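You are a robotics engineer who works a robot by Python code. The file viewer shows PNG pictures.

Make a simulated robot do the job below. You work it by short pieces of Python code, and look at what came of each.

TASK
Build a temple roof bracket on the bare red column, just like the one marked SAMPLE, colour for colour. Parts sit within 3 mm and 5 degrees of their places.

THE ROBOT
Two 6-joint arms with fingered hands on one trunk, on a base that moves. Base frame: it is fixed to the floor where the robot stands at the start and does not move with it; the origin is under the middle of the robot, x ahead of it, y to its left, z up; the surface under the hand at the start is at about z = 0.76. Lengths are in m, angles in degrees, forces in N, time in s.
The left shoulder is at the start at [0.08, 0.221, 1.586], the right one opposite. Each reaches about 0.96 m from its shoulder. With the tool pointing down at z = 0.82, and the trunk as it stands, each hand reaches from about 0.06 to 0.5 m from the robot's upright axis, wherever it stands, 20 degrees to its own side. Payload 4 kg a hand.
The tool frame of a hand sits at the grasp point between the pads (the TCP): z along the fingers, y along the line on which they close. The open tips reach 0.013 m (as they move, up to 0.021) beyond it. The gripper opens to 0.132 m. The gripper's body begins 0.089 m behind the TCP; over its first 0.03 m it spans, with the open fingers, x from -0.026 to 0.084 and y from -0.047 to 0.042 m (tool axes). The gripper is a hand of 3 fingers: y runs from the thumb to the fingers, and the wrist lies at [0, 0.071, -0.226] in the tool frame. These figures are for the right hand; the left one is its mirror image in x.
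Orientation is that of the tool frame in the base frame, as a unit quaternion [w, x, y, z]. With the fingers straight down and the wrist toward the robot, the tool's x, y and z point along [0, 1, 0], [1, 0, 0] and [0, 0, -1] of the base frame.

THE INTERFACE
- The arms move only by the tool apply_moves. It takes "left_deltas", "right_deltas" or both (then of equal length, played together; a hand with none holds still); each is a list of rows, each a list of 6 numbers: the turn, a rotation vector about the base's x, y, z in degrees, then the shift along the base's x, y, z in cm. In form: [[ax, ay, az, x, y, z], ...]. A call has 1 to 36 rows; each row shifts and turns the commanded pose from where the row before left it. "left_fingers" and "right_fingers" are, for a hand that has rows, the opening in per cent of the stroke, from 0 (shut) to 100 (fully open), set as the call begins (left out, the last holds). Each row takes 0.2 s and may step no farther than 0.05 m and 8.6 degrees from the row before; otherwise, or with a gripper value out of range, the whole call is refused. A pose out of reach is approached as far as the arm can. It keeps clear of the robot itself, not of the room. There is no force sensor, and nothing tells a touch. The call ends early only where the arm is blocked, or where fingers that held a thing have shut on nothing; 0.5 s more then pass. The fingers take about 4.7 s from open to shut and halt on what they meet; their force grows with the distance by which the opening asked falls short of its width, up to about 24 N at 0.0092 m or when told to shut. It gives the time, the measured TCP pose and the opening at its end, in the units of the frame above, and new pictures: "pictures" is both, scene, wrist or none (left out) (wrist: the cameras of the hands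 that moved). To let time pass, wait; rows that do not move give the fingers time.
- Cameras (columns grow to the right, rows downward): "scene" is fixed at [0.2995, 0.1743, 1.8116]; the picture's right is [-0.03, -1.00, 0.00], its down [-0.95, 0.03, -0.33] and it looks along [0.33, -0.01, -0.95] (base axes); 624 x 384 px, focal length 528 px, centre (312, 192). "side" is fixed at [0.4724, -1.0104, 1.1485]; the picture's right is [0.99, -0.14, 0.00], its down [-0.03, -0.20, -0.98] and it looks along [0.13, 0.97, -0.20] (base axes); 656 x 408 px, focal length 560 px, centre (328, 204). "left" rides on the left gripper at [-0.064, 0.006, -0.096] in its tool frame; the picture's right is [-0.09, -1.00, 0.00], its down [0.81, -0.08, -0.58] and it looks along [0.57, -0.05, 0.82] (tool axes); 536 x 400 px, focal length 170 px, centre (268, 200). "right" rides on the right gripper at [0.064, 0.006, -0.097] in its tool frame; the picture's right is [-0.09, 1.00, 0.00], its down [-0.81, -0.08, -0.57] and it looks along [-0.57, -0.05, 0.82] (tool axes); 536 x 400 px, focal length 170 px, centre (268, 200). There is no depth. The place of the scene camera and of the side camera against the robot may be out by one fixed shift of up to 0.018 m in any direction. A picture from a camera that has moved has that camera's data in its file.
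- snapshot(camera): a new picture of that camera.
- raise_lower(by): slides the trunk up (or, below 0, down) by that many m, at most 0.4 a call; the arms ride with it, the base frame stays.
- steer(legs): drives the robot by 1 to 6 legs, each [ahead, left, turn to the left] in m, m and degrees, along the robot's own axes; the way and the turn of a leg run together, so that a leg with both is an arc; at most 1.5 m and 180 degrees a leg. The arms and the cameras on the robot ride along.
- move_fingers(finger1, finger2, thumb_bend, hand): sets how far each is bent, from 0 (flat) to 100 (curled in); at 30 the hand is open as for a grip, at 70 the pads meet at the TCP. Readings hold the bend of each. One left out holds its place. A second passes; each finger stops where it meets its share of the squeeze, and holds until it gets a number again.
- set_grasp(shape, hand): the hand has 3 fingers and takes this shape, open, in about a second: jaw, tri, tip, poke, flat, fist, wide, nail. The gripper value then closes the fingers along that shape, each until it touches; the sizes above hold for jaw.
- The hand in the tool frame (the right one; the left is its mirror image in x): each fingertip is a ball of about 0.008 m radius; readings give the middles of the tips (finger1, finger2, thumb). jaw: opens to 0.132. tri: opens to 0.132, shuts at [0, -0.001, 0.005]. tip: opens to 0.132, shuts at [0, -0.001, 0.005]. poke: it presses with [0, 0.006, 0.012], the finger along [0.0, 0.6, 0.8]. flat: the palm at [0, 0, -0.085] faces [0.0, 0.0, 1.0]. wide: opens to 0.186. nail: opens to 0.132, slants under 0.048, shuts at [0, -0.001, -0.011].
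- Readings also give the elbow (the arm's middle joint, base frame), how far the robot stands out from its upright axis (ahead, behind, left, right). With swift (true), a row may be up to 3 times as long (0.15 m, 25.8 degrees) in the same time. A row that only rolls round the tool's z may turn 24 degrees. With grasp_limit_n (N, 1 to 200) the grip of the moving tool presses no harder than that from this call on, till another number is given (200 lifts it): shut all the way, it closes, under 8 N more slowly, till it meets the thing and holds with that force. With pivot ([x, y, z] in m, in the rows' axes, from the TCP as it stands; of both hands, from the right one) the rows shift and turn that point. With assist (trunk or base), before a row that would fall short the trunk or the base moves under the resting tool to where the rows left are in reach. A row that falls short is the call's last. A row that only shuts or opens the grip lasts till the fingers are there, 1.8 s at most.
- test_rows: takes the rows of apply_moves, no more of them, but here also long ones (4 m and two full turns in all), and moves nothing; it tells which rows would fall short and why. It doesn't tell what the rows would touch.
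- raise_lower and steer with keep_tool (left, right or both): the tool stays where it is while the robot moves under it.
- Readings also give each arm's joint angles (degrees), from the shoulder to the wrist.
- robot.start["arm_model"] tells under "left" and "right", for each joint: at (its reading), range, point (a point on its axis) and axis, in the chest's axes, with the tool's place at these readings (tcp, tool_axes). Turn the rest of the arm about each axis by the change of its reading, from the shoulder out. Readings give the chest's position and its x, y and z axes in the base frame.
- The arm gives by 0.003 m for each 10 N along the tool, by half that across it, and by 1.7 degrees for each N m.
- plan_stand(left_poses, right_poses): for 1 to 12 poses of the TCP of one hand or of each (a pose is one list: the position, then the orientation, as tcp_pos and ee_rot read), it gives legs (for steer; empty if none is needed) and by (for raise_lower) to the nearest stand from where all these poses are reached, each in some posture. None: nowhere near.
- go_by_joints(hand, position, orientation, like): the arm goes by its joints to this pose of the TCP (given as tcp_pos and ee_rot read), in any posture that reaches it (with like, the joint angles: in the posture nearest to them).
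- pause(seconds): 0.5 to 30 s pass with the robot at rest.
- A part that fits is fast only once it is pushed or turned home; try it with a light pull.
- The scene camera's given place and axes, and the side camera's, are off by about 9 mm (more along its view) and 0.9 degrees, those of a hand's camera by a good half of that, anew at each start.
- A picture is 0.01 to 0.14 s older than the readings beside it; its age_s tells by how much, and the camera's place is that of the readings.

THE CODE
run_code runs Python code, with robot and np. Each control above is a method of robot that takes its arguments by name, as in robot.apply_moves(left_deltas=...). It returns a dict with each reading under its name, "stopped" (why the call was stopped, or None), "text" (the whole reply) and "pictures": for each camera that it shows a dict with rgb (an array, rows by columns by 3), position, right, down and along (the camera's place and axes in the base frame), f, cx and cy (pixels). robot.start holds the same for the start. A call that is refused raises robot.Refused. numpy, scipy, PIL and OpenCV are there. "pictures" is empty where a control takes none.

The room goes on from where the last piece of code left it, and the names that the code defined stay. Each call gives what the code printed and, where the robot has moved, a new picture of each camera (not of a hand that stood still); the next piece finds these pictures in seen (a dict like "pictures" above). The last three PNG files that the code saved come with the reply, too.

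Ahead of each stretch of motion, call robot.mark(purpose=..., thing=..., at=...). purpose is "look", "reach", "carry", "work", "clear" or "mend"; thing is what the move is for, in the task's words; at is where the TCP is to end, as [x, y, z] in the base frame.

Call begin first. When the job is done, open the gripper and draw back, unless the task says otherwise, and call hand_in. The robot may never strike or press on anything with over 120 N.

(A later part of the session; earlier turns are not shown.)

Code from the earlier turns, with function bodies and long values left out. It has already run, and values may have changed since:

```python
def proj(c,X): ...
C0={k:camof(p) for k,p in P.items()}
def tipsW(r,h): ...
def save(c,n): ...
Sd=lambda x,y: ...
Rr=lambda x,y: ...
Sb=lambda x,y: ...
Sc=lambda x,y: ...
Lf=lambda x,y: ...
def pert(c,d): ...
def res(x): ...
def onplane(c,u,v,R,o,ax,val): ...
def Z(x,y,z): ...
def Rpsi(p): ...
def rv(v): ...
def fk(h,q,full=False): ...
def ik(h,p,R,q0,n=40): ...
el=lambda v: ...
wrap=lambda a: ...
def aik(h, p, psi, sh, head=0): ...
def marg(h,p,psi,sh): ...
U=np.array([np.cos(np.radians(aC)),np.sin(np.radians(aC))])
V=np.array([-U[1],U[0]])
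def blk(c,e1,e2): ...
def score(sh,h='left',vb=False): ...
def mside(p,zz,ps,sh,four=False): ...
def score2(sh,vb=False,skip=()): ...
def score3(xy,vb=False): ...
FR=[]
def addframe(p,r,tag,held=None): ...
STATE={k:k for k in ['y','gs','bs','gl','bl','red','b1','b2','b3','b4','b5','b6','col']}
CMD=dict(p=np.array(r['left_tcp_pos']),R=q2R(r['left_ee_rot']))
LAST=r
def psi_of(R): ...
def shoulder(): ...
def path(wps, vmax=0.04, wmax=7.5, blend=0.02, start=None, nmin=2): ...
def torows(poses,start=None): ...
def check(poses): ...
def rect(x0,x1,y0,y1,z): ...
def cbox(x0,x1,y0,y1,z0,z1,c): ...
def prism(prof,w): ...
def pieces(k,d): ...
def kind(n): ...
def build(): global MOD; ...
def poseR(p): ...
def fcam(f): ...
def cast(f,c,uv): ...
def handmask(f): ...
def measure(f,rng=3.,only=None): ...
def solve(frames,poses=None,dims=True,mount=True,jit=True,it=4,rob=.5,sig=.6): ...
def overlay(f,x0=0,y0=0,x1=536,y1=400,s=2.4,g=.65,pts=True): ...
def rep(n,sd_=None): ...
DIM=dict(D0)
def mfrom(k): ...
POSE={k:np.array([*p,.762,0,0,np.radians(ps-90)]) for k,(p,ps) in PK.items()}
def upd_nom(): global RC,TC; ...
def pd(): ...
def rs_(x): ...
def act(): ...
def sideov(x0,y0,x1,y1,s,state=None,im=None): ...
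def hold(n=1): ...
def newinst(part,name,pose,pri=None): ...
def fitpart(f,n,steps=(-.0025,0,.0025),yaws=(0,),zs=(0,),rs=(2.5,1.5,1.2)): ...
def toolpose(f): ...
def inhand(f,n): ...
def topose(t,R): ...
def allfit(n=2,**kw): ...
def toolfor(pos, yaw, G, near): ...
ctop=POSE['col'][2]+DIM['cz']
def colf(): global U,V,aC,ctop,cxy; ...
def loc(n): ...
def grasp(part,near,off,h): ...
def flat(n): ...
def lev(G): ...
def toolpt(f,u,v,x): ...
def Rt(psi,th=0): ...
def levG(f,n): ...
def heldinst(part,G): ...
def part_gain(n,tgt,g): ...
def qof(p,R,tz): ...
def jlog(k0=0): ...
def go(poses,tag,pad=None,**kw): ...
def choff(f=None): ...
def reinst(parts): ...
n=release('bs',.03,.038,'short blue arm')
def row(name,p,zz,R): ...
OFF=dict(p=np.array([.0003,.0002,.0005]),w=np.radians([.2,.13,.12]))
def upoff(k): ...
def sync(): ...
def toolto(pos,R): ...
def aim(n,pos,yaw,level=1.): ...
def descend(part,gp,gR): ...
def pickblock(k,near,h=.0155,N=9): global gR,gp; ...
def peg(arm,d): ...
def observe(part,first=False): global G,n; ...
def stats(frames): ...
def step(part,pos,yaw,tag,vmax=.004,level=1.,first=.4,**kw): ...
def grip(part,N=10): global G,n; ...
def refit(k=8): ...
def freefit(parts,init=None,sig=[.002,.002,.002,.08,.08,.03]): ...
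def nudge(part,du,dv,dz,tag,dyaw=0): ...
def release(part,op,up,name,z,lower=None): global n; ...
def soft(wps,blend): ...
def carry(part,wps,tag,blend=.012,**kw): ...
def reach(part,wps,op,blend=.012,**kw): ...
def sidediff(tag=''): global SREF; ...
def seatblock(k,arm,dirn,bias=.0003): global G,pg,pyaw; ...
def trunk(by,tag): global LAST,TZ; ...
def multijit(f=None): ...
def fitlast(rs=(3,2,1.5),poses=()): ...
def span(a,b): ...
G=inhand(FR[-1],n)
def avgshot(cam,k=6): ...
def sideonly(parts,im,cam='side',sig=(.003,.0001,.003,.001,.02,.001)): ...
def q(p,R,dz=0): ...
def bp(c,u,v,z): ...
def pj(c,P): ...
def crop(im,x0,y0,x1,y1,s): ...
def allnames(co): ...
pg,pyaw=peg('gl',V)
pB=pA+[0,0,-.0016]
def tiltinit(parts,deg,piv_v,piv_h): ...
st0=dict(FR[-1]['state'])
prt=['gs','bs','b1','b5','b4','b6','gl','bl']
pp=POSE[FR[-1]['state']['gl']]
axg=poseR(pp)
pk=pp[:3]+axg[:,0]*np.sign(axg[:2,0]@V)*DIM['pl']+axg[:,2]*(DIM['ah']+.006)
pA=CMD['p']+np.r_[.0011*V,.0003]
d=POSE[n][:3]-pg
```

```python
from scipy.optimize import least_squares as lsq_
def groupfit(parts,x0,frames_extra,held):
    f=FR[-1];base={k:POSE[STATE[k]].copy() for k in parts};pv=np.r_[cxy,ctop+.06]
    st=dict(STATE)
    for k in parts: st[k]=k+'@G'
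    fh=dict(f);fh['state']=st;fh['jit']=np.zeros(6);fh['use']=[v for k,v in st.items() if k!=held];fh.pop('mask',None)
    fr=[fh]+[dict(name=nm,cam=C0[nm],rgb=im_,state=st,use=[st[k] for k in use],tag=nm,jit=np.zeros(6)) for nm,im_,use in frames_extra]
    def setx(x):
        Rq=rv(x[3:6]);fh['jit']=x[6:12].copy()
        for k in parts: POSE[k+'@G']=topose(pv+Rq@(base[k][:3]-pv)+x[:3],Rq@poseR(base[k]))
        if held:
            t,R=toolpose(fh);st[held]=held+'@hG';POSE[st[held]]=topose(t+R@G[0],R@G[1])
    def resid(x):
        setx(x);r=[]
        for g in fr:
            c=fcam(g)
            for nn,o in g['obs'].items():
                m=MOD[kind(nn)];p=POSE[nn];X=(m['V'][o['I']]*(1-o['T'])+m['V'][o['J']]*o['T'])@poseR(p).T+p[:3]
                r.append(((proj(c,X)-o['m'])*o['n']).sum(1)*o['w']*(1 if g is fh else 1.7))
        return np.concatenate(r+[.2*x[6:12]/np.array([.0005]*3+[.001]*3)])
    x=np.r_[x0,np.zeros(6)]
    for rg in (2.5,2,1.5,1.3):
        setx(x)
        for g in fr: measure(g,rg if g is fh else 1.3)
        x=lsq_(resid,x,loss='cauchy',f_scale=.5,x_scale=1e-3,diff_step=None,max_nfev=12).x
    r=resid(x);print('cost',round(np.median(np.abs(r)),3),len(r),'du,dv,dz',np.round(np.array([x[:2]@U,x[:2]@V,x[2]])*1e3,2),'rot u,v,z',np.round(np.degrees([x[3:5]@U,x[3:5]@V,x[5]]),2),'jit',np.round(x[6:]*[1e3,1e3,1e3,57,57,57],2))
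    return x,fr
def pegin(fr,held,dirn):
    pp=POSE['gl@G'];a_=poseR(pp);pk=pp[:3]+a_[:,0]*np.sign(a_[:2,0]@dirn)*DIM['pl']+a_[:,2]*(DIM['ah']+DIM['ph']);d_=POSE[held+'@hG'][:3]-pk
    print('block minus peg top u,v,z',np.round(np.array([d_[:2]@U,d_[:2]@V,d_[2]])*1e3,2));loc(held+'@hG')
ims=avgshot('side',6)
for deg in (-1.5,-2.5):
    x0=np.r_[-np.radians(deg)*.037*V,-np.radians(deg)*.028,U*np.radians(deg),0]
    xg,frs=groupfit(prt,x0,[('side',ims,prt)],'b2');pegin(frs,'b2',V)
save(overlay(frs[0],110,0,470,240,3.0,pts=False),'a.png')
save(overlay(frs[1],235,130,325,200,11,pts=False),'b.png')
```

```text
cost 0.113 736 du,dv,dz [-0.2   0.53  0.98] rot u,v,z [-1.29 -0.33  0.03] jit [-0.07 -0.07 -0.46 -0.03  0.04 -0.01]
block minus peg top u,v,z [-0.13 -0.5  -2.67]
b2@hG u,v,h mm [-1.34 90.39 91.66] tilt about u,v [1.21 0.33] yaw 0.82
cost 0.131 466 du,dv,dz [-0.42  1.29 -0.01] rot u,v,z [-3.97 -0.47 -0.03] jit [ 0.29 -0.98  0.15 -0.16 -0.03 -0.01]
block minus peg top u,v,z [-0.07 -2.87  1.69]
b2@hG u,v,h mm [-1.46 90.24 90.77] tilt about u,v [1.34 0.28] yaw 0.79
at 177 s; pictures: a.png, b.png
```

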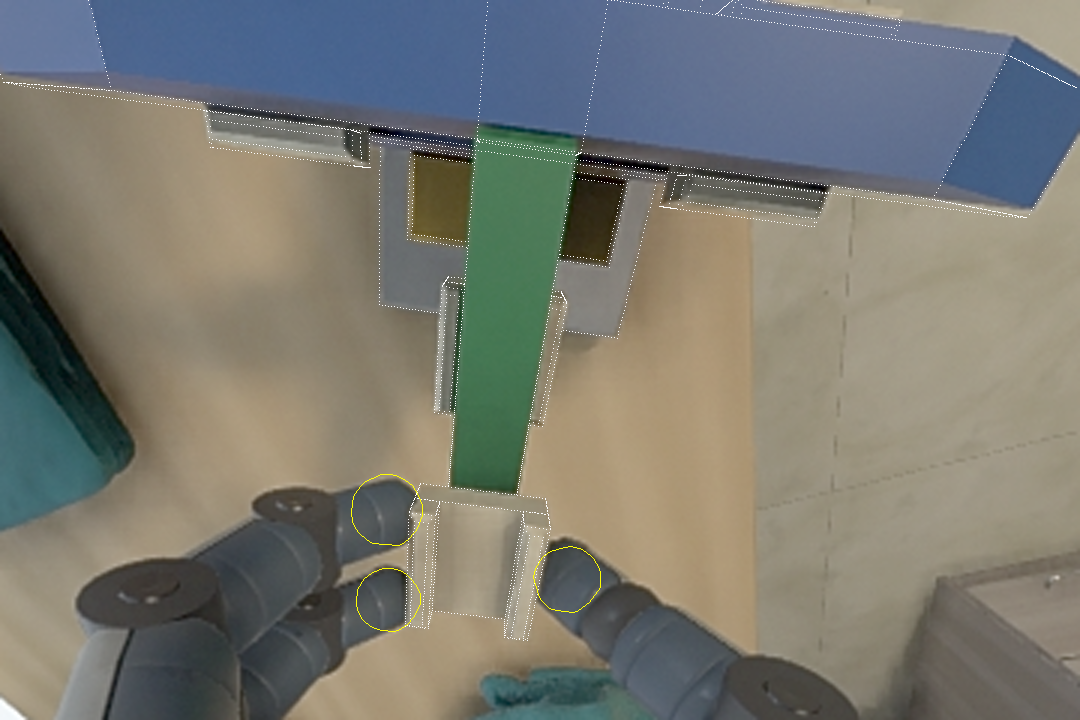

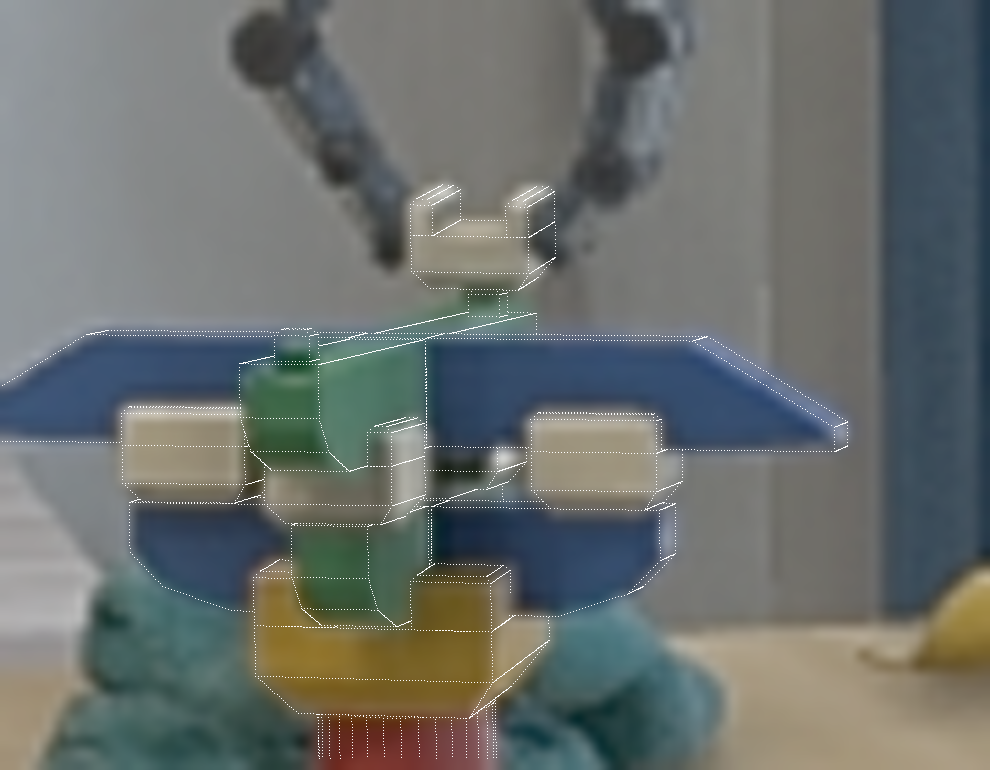

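```python
def groupfit2(groups,x0s,frames_extra,held,rgs=(2.5,2,1.5,1.3)):
    f=FR[-1];parts=sum(groups,[]);base={k:POSE[STATE[k]].copy() for k in parts};pv=np.r_[cxy,ctop+.06]
    st=dict(STATE)
    for k in parts: st[k]=k+'@G'
    fh=dict(f);fh['state']=st;fh['jit']=np.zeros(6);fh['use']=[v for k,v in st.items() if k!=held];fh.pop('mask',None)
    fr=[fh]+[dict(name=nm,cam=C0[nm],rgb=im_,state=st,use=[st[k] for k in use],tag=nm,jit=np.zeros(6)) for nm,im_,use in frames_extra]
    def setx(x):
        fh['jit']=x[:6].copy()
        for i,g in enumerate(groups):
            y=x[6+6*i:12+6*i];Rq=rv(y[3:])
            for k in g: POSE[k+'@G']=topose(pv+Rq@(base[k][:3]-pv)+y[:3],Rq@poseR(base[k]))
        if held:
            t,R=toolpose(fh);st[held]=held+'@hG';POSE[st[held]]=topose(t+R@G[0],R@G[1])
    def resid(x):
        setx(x);r=[]
        for g in fr:
            c=fcam(g)
            for nn,o in g['obs'].items():
                m=MOD[kind(nn)];p=POSE[nn];X=(m['V'][o['I']]*(1-o['T'])+m['V'][o['J']]*o['T'])@poseR(p).T+p[:3]
                r.append(((proj(c,X)-o['m'])*o['n']).sum(1)*o['w']*(1 if g is fh else 1.7))
        return np.concatenate(r+[.2*x[:6]/np.array([.0005]*3+[.001]*3)])
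    x=np.concatenate([np.zeros(6)]+x0s)
    for rg in rgs:
        setx(x)
        for g in fr: measure(g,rg if g is fh else 1.3)
        x=lsq_(resid,x,loss='cauchy',f_scale=.5,x_scale=1e-3,max_nfev=10).x
    r=resid(x);print('cost',round(np.median(np.abs(r)),3),len(r),'jit',np.round(x[:6]*[1e3,1e3,1e3,57,57,57],2))
    for i,g in enumerate(groups):
        y=x[6+6*i:12+6*i];print(g,'du,dv,dz',np.round(np.array([y[:2]@U,y[:2]@V,y[2]])*1e3,2),'rot u,v,z',np.round(np.degrees([y[3:5]@U,y[3:5]@V,y[5]]),2))
    return x,fr
GG=['gs','b1','b5','gl'];GB=['bs','b4','b6','bl']
def gx(dv,dz,deg): return np.r_[dv*V/1e3,dz/1e3,U*np.radians(deg),0]
imc=avgshot('scene',6)
xg,frs=groupfit2([GG,GB],[gx(.3,1.5,-2.7),gx(.5,1,-1.3)],[('side',ims,prt),('scene',imc,['bl'])],'b2');pegin(frs,'b2',V)
save(overlay(frs[0],110,0,470,240,3.0,pts=False),'a.png')
save(overlay(frs[1],235,130,325,200,11,pts=False),'b.png')
save(overlay(frs[2],55,200,175,320,8,pts=False),'c.png')
```

```text
cost 0.105 798 jit [ 0.27 -0.73 -0.28 -0.15 -0.01 -0.05]
['gs', 'b1', 'b5', 'gl'] du,dv,dz [-0.03  0.06  0.62] rot u,v,z [-2.1  -0.69  0.28]
['bs', 'b4', 'b6', 'bl'] du,dv,dz [-0.36  0.39  0.39] rot u,v,z [-1.12 -0.42  0.03]
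block minus peg top u,v,z [ 0.14 -0.7  -1.43]
b2@hG u,v,h mm [-1.49 90.18 91.26] tilt about u,v [1.33 0.27] yaw 0.83
at 177 s; pictures: a.png, b.png, c.png
```

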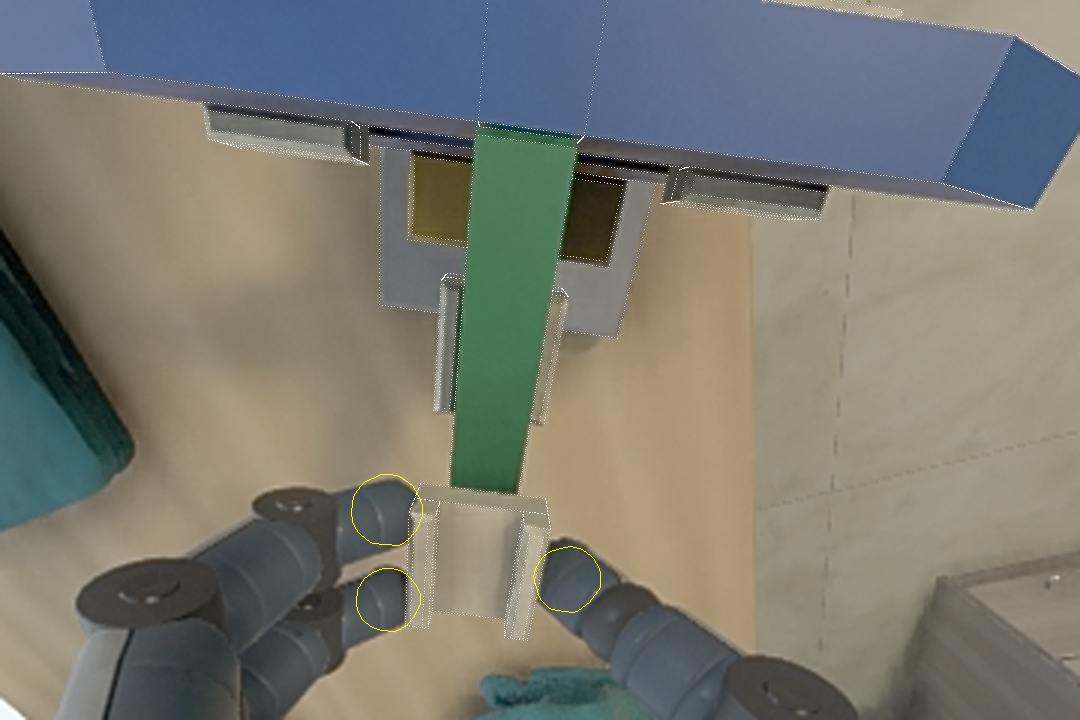

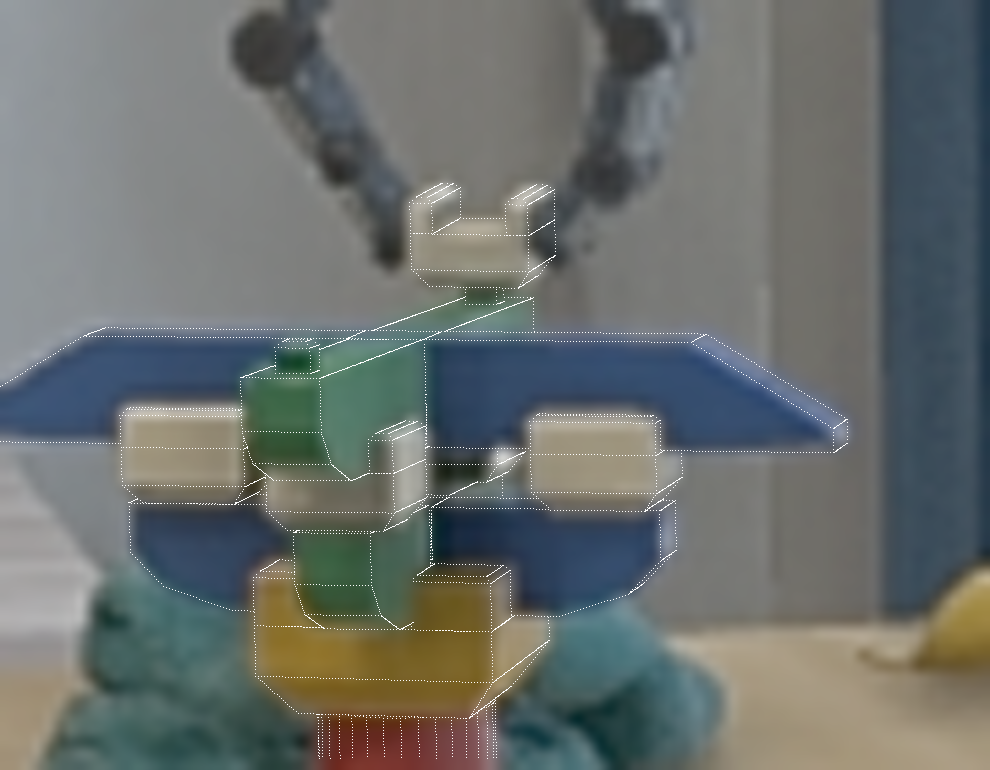

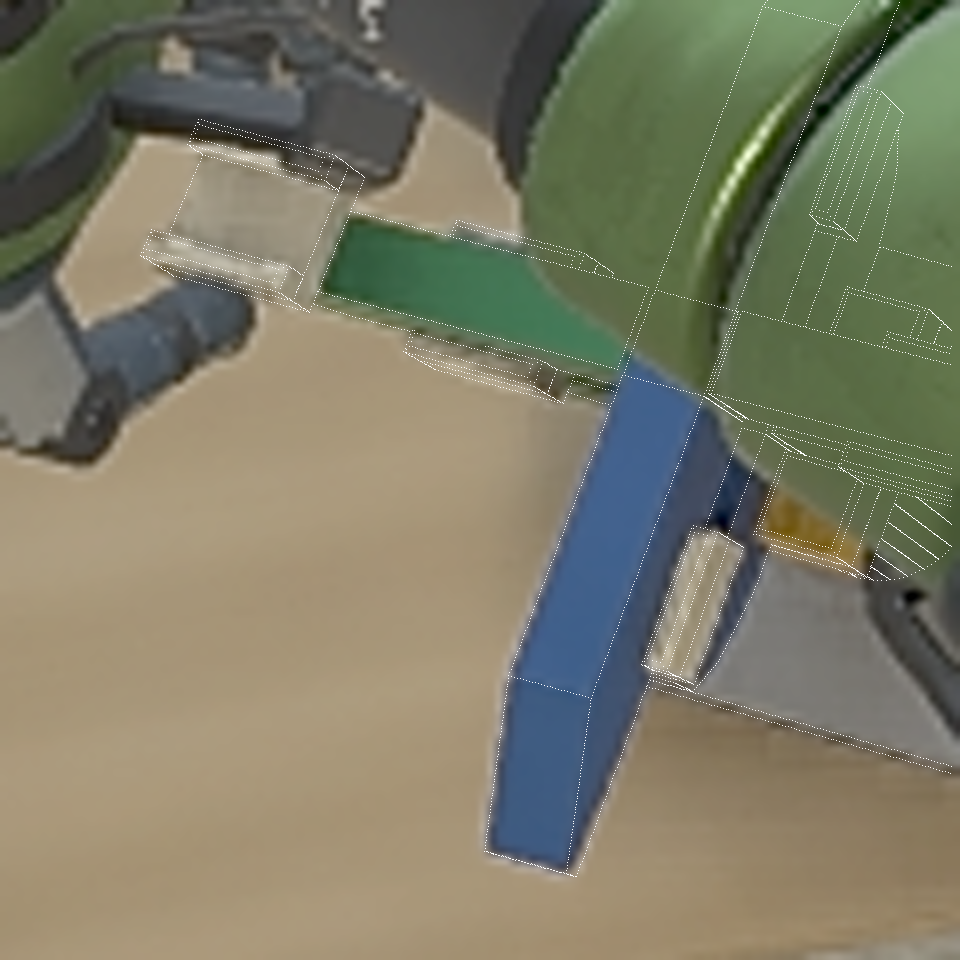

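```python
sync();pA=CMD['p']+np.r_[.0009*V,.0008]
go([(pA,CMD['R']),(pA,CMD['R'])],'b2 ease2');observe('b2')
ims=avgshot('side',6);imc=avgshot('scene',4)
xg,frs=groupfit2([GG,GB],[xg[6:12],xg[12:18]],[('side',ims,prt),('scene',imc,['bl'])],'b2');pegin(frs,'b2',V)
save(overlay(frs[0],110,0,470,240,3.0,pts=False),'a.png')
save(overlay(frs[1],235,130,325,200,11,pts=False),'b.png')
```

```text
b2 ease2 t 178.0 stopped None cmd [0.5524 0.5633 0.9658] err mm [-1.4  0.2  0.2] rot [-0.18 -0.09 -0.08] op 0.0266 [[-0.0128, 0.022, 0.0057], [0.0114, 0.0216, 0.0053], [0.0001, -0.0213, 0.004]] [81.0, 26.0, 0.0, 59.2, -35.5, -97.1, -71.9] chest [0.1375, -0.0588, 1.5813]
frame 81
b2 ease2 615 med 0.32 jit [-0.06 -1.63 -0.23 -0.47 -0.08  0.2 ]
{'y@p72': (39, 0.75), 'bs@p72': (33, 1.51), 'gl@p72': (100, 0.19), 'bl@p72': (259, 0.18), 'b1@p72': (28, 0.19), 'b4@p72': (60, 1.05), 'b6@p72': (48, 1.05), 'col': (47, 0.23)}
in hand [-0.7   0.36 20.01] z axis [-0.66  2.85] yaw 0.36
b2@h81 u,v,h mm [-1.23 90.3  92.21] tilt about u,v [1.4  0.41] yaw 0.61
cost 0.136 776 jit [ 0.16 -0.43  0.65 -0.12  0.02  0.06]
['gs', 'b1', 'b5', 'gl'] du,dv,dz [-0.09  0.79 -0.2 ] rot u,v,z [-0.14 -0.1   0.32]
['bs', 'b4', 'b6', 'bl'] du,dv,dz [-0.26 -0.2  -0.1 ] rot u,v,z [-1.76 -0.67  0.24]
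block minus peg top u,v,z [-0.31  0.56 -3.18]
b2@hG u,v,h mm [-1.72 91.02 91.78] tilt about u,v [1.05 0.38] yaw 0.77
at 178 s; pictures: scene, side, a.png, b.png
```

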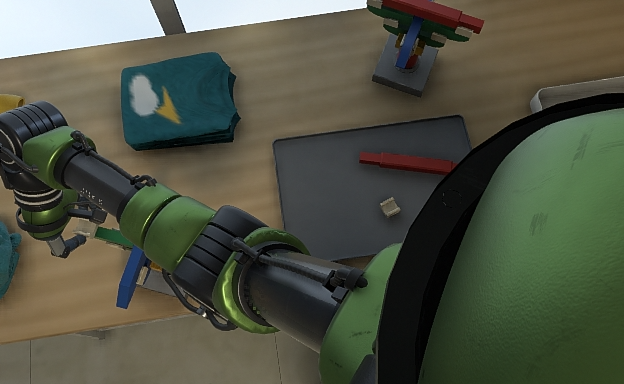

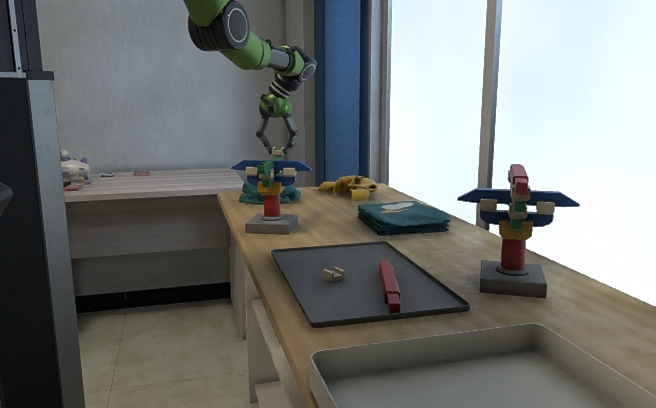

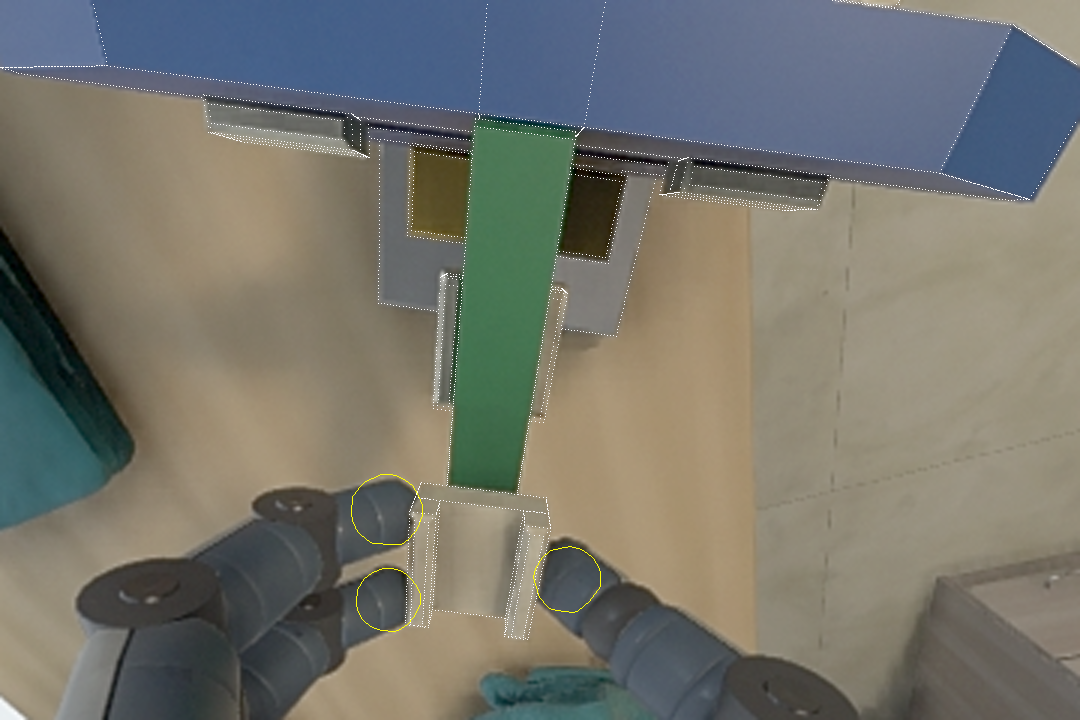

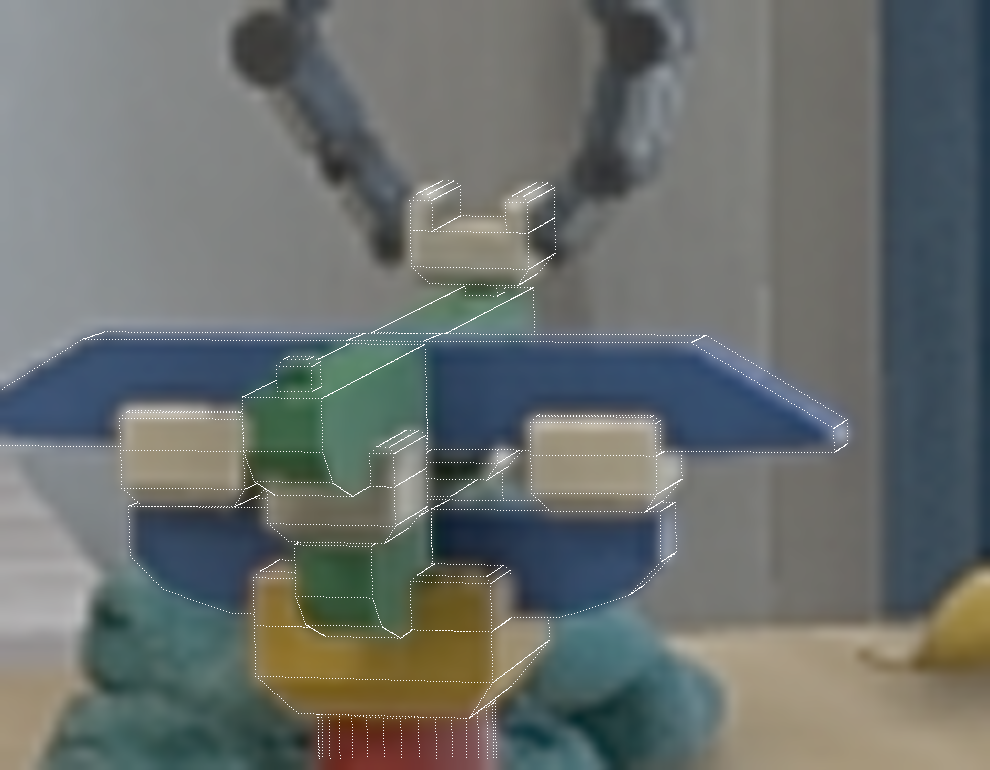

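```python
robot.mark(purpose="carry",thing="cream block",at=[float(v) for v in CMD['p']-[0,0,.002]])
release('b2',0.04,0.042,'cream block',pg[2],lower=np.r_[.0003*U-.0003*V,-0.0022])
ims=avgshot('side',4);fs=sideonly(['bl','gl','b2'],ims)
save(overlay(FR[-1],110,0,470,240,3.0,pts=False),'a.png')
save(sideov(225,130,325,200,11,im=ims),'b.png')
```

```text
seat t 179.1 stopped None cmd [0.5526 0.5629 0.9636] err mm [ 0.8  0.6 -0.1] rot [-0.18 -0.09 -0.08] op 0.0259 [[-0.0128, 0.0211, 0.0052], [0.0123, 0.0207, 0.0048], [0.0001, -0.0213, 0.004]] [80.9, 26.1, 0.0, 58.8, -35.5, -96.9, -71.6] chest [0.1375, -0.0588, 1.5813]
open t 180.2 stopped None cmd [0.5526 0.5629 0.9636] err mm [ 0.7  0.6 -0.1] rot [-0.18 -0.09 -0.08] op 0.0399 [[-0.0123, 0.0285, 0.0054], [0.0122, 0.0284, 0.0052], [0.0003, -0.0285, 0.0038]] [80.9, 26.1, 0.0, 58.8, -35.5, -96.9, -71.6] chest [0.1375, -0.0587, 1.5813]
above b2 t 181.5 stopped None cmd [0.5526 0.5629 1.0056] err mm [ 1.2 -0.2 -1.6] rot [-0.18 -0.09 -0.08] op 0.0399 [[-0.0123, 0.0285, 0.0054], [0.0122, 0.0284, 0.0052], [0.0003, -0.0285, 0.0038]] [80.8, 25.1, 0.0, 67.3, -36.2, -103.0, -76.0] chest [0.1375, -0.0588, 1.5813]
frame 82
above b2 531 med 0.17 jit [ 0.64 -0.   -0.2  -0.09  0.08  0.1 ]
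y@p82 u,v,h mm [-0.15 -0.42  0.39] tilt about u,v [-0.06 -0.02] yaw 0.29
gs@p82 u,v,h mm [ 0.16 -0.33 22.97] tilt about u,v [ 0.01 -0.01] yaw 0.31
bs@p82 u,v,h mm [ 0.34 -0.3  22.67] tilt about u,v [ 0.   -0.01] yaw 0.61
b1@p82 u,v,h mm [-0.16 49.57 48.67] tilt about u,v [ 0.01 -0.02] yaw 0.15
b5@p82 u,v,h mm [  0.39 -50.78  48.86] tilt about u,v [ 0.01 -0.01] yaw 0.22
b6@p82 u,v,h mm [-49.35  -1.41  48.83] tilt about u,v [-0.03 -0.02] yaw 0.89
b4@p82 u,v,h mm [50.88 -0.07 48.61] tilt about u,v [0.01 0.01] yaw 0.67
gl@p82 u,v,h mm [-0.09  0.16 62.49] tilt about u,v [-0.04 -0.02] yaw 0.74
bl@p82 u,v,h mm [-0.39 -0.1  62.97] tilt about u,v [-0.   -0.02] yaw 0.79
b2@p82 u,v,h mm [-0.92 90.82 88.37] tilt about u,v [-0.03  0.06] yaw 0.19
bl minus model u,v,z [ 0.57  0.17 -0.04] [-0.   -0.19  0.  ] 18 [0. 0. 0. 0. 0. 0.]
gl minus model u,v,z [-0.33 -0.1  -0.11] [0.   0.02 0.  ] 19 [0. 0. 0. 0. 0. 0.]
b2 minus model u,v,z [-1.   -0.31 -0.21] [ 0.   -0.04 -0.  ] 7 [0. 0. 0. 0. 0. 0.]
at 182 s; pictures: scene, left, side, a.png, b.png
```

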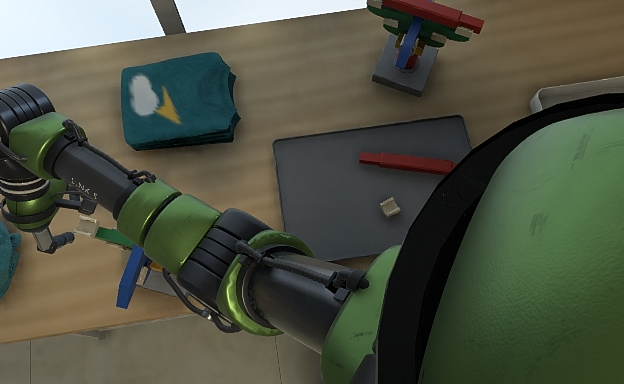

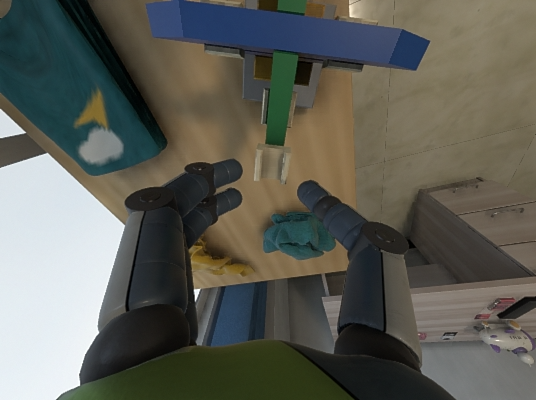

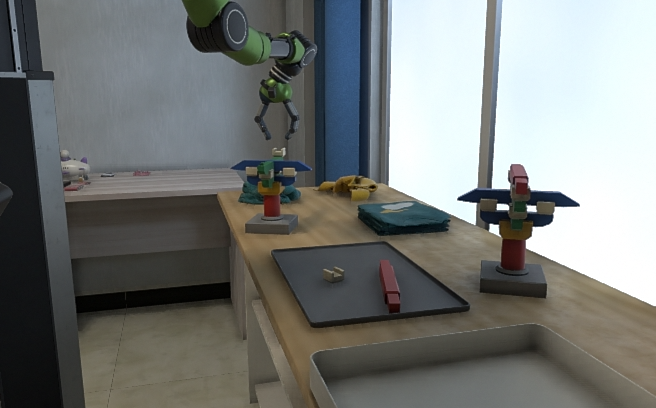

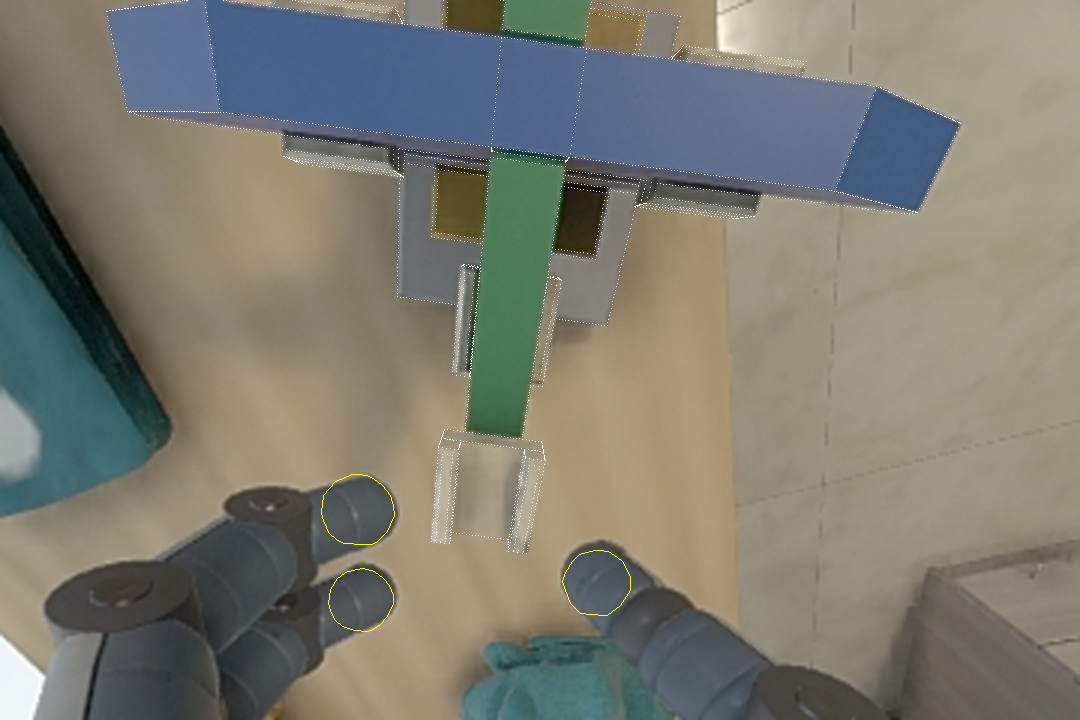

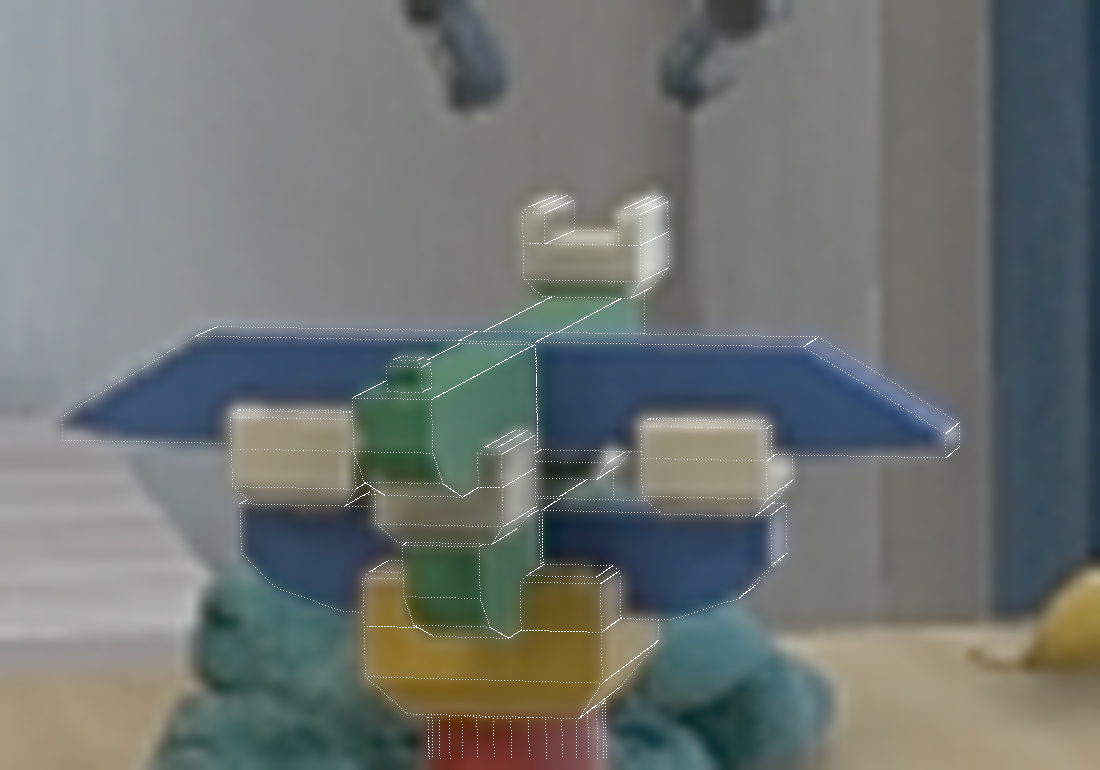

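```python
sh=shoulder()
OFF['p']=np.array([-0.0003,0.0018,0.0]);OFF['w']=np.radians([.15,.0,0.]);sync()
pg,pyaw=peg('gl',-V)
for near,mids in ((26,(-17,-5)),(-154,(-50,-120))):
    gp,gpsi=grasp('b3',near,.0004,.0155);gR=Rt(gpsi,2.5)
    wps=[((0.60,0.40,0.99),Rt(mids[0],2.5)),((0.62,0.16,0.885),Rt(mids[1],2.5)),(gp+[0,0.01,.06],gR),(gp+[0,0,.026],gR)]
    ps_=soft(wps,.025);print(near,len(ps_))
    for p_,R_ in ps_[::2]+[(gp,gR)]: print(np.round(p_,3),round(psi_of(R_)),q(p_,R_))
    print(robot.test_rows(left_deltas=torows(ps_+[(gp,gR)]))['text'])
for near in (-189,-9):
    gp_,ps__=grasp('red',near,0,.013);print('red',gp_,ps__,q(gp_,Rt(ps__,4)),q(gp_+[0,0,.03],Rt(ps__,4)))
```

```text
26 20
[0.557 0.543 1.004] -16 (np.float64(0.63), array([  79.,   23.,    0.,   70.,  -36., -105.,  -75.]))
[0.579 0.472 0.997] -17 (np.float64(0.601), array([  72.,   16.,    0.,   79.,  -35., -110.,  -71.]))
[0.599 0.397 0.987] -17 (np.float64(0.581), array([  64.,   10.,    0.,   85.,  -33., -116.,  -63.]))
[0.606 0.325 0.957] -13 (np.float64(0.577), array([  55.,    6.,    0.,   86.,  -28., -118.,  -50.]))
[0.612 0.253 0.926] -10 (np.float64(0.583), array([  46.,    3.,    0.,   84.,  -20., -119.,  -35.]))
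[0.618 0.181 0.894] -6 (np.float64(0.599), array([  36.,    2.,    0.,   80.,  -11., -118.,  -18.]))
[0.622 0.118 0.87 ] 6 (np.float64(0.616), array([  29.,    3.,    0.,   75.,    2., -115.,    3.]))
[0.625 0.06  0.85 ] 20 (np.float64(0.632), array([  22.,    4.,    0.,   70.,   15., -108.,   24.]))
[0.626 0.028 0.818] 26 (np.float64(0.658), array([ 18.,   7.,   0.,  60.,  20., -99.,  31.]))
[0.626 0.028 0.809] 26 (np.float64(0.665), array([ 18.,   8.,   0.,  57.,  20., -97.,  30.]))
[0.626 0.028 0.782] 26 (np.float64(0.688), array([ 18.,  11.,   0.,  47.,  20., -91.,  28.]))
left hand would fall short: row 6, 7, 8, 9, 10, 11, 12, 13, 14, 15 (row 6: joint 5 at its end (1 is at the shoulder); short by 0.039 m and 2.0 degrees; another posture of the arm reaches the last pose; with assist the robot looks for a place from which the rows are in reach)
left fingertips at the last pose, as now bent (base frame): [[0.657, 0.03, 0.778], [0.647, 0.052, 0.778], [0.601, 0.016, 0.777]]
-154 24
[0.557 0.544 1.004] -20 (np.float64(0.628), array([  79.,   22.,    0.,   71.,  -37., -103.,  -78.]))
[0.576 0.479 0.998] -33 (np.float64(0.59), array([  72.,   14.,    0.,   82.,  -38., -101.,  -85.]))
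[0.596 0.411 0.991] -48 (np.float64(0.56), array([ 64.,   7.,   0.,  90., -38., -98., -91.]))
[0.604 0.358 0.972] -62 (np.float64(0.543), array([ 57.,   1.,   0.,  94., -37., -92., -96.]))
[0.608 0.308 0.95 ] -77 (np.float64(0.536), array([  50.,   -5.,    0.,   96.,  -37.,  -85., -100.]))
[0.612 0.259 0.928] -91 (np.float64(0.535), array([  43.,   -9.,    0.,   97.,  -36.,  -78., -103.]))
[0.616 0.209 0.907] -106 (np.float64(0.54), array([  35.,  -11.,    0.,   95.,  -36.,  -71., -106.]))
[0.62  0.159 0.885] -120 (np.float64(0.55), array([  26.,  -12.,    0.,   93.,  -36.,  -64., -109.]))
[0.623 0.108 0.867] -135 (np.float64(0.563), array([  18.,  -13.,    0.,   90.,  -35.,  -58., -112.]))
[0.625 0.056 0.849] -149 (np.float64(0.579), array([  10.,  -11.,    0.,   85.,  -34.,  -52., -116.]))
[0.626 0.027 0.818] -154 (np.float64(0.609), array([   5.,   -8.,    0.,   77.,  -37.,  -48., -113.]))
[0.626 0.027 0.809] -154 (np.float64(0.617), array([   5.,   -8.,    0.,   75.,  -38.,  -46., -112.]))
[0.626 0.027 0.782] -154 (np.float64(0.64), array([   5.,   -5.,    0.,   67.,  -41.,  -42., -107.]))
every row is in reach
left fingertips at the last pose, as now bent (base frame): [[0.596, 0.026, 0.779], [0.607, 0.005, 0.778], [0.653, 0.04, 0.777]]
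red [ 0.7202 -0.0347  0.78  ] -189.37784789842726 (np.float64(0.691), array([   6.,   12.,    0.,   45.,  -16.,  -23., -157.])) (np.float64(0.667), array([   6.,    8.,    0.,   57.,  -12.,  -30., -161.]))
red [ 0.7202 -0.0347  0.78  ] -9.377847898427262 None None
at 182 s; pictures: scene, side
```

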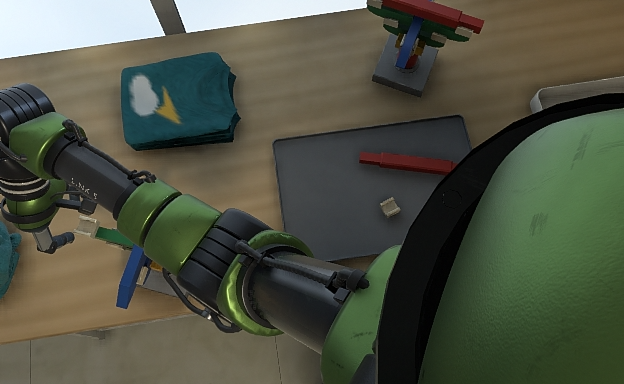

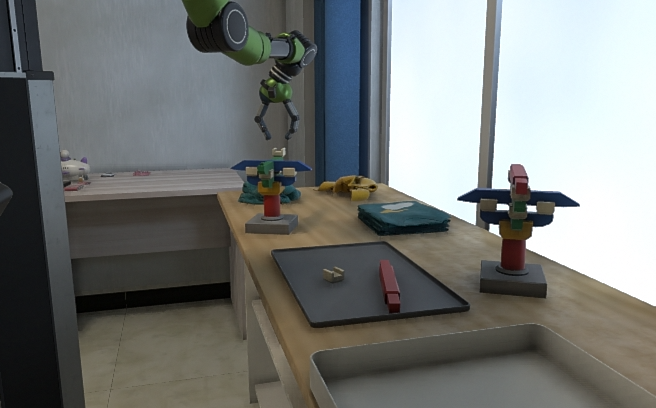

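```python
k='b3';gp,gpsi=grasp(k,-154,.0004,.0155);gR=Rt(gpsi,2.5)
robot.mark(purpose="reach",thing="cream block",at=[float(v) for v in gp])
reach(k,[((0.595,0.40,0.99),Rt(-52,2.5)),((0.62,0.16,0.89),Rt(-120,2.5)),(gp+[0,0.01,.06],gR),(gp+[0,0,.026],gR)],0.04,blend=.025)
print(POSE['b3'],OFF)
save(overlay(FR[-1],130,40,460,320,3.2,pts=False),'a.png')
```

```text
hover b3 t 186.8 stopped None cmd [0.6259 0.0274 0.8085] err mm [ 1.6  0.5 -0.9] rot [0.39 0.08 0.08] op 0.0399 [[-0.0123, 0.0285, 0.0054], [0.0122, 0.0284, 0.0052], [0.0003, -0.0285, 0.0038]] [4.7, -7.6, 0.0, 74.8, -38.3, -46.4, -111.3] chest [0.1367, -0.0613, 1.5808]
frame 83
hover b3 299 med 0.12 jit [-0.29  0.63 -0.82  0.    0.02  0.06]
hover b3 296 med 0.12 jit [ 0.04  0.52 -0.6  -0.02 -0.    0.08]
b3       [625.99  27.94 762.5 ] [ -0.     0.   115.78] ('sd', array([0.31, 0.24, 0.01, 0.01, 0.01, 0.73]))
chain offset [ 0.4  3.1 -0.9] [ 0.21 -0.02  0.08]
[ 0.626   0.0279  0.7625 -0.      0.      2.0208] {'p': array([ 0.    ,  0.0024, -0.0005]), 'w': array([ 0.0031, -0.0001,  0.0007])}
at 187 s; pictures: scene, left, side, a.png
```

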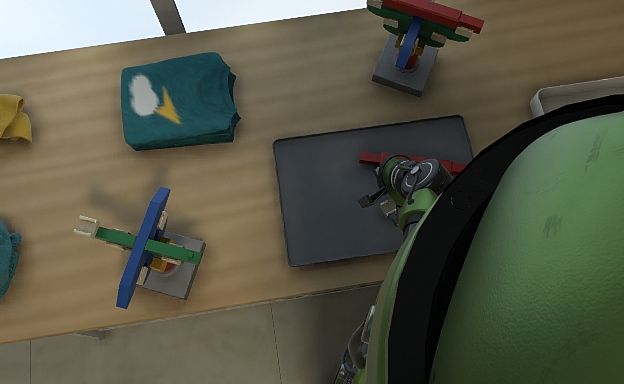

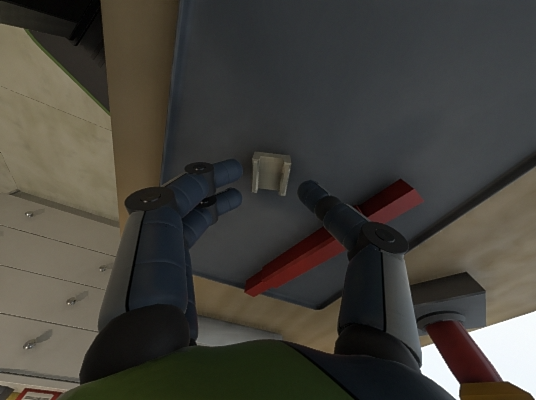

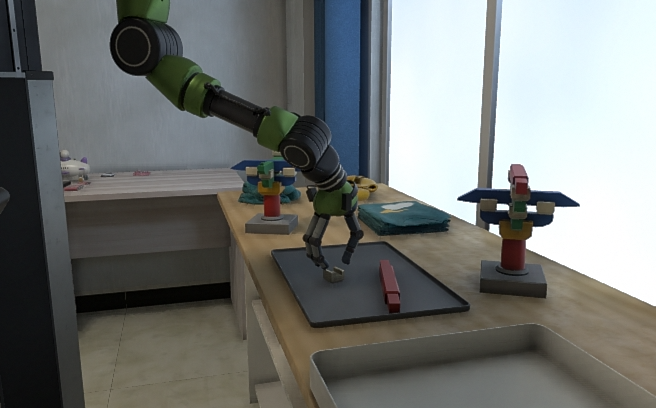

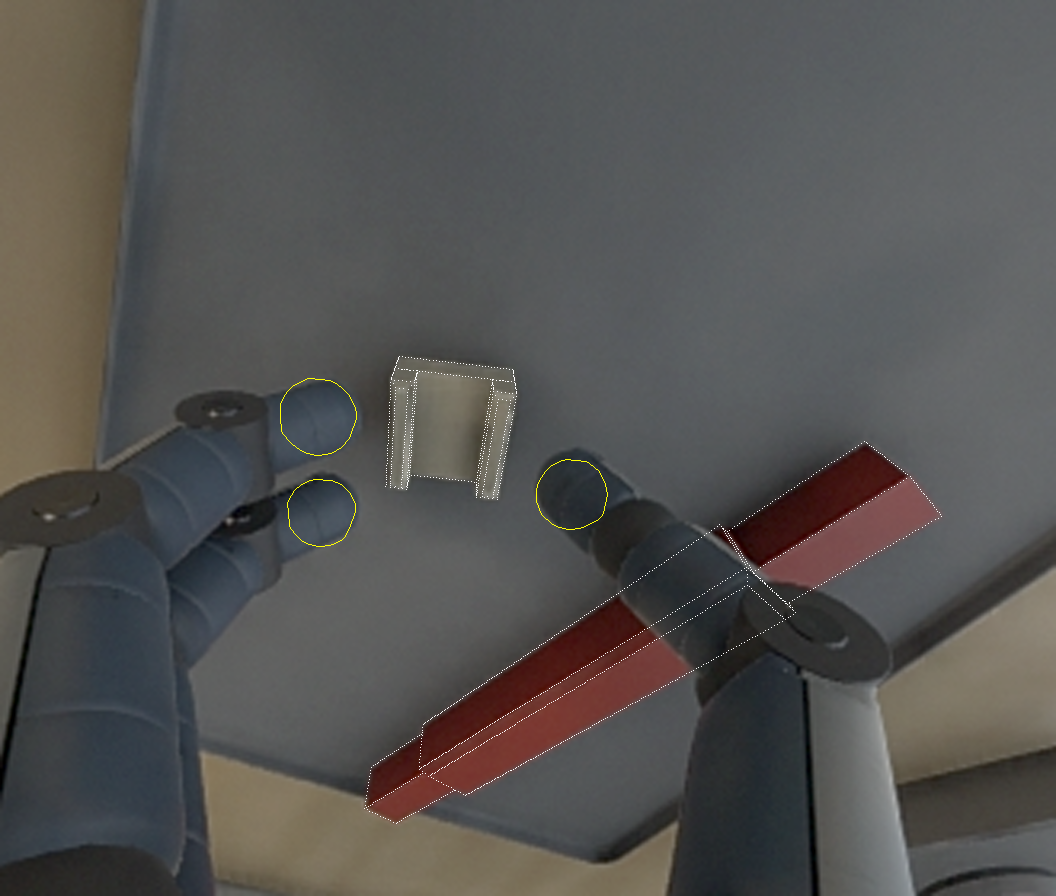

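```python
OFF['p']=np.array([0.0001,0.0019,-0.0003])
pickblock('b3',-154,h=.0155,N=9)
print(LAST['left_opening'])
save(overlay(FR[-1],170,80,370,260,5,pts=False),'a.png')
```

```text
at b3 t 188.0 stopped None cmd [0.6262 0.0276 0.7825] err mm [ 1.3  0.5 -0.4] rot [-0.02  0.07  0.14] op 0.0399 [[-0.0123, 0.0285, 0.0054], [0.0122, 0.0284, 0.0052], [0.0003, -0.0285, 0.0038]] [5.0, -5.5, 0.0, 67.8, -40.9, -42.4, -107.1] chest [0.1368, -0.0613, 1.5808]
frame 84
at b3 339 med 0.14 jit [ 0.14 -0.98  0.36  0.02 -0.12  0.1 ]
in hand [ 0.37 -0.47 19.71] z axis [0.02 2.58] yaw 0.08
off [ 0.0329  0.8849 -0.2877]
chain offset [ 0.1  2.8 -0.6] [0.12 0.05 0.12]
grip b3 t 189.4 stopped None cmd [0.6262 0.0281 0.7823] err mm [ 0.8 -0.2 -0.6] rot [0.01 0.04 0.1 ] op 0.0272 [[-0.0122, 0.0211, 0.0049], [0.012, 0.0219, 0.0047], [0.0, -0.021, 0.0028]] [4.9, -5.5, 0.0, 67.7, -41.0, -42.4, -107.0] chest [0.1367, -0.0613, 1.5808]
frame 85
grip b3 257 med 0.12 jit [-0.49 -0.77  0.13  0.09 -0.08  0.03]
b3@g85   [624.81  27.1  762.52] [  0.16   0.02 114.06] 
in hand [ 0.68 -0.05 19.73] z axis [0.09 2.66] yaw 1.89
0.0272
at 189 s; pictures: scene, left, side, a.png
```

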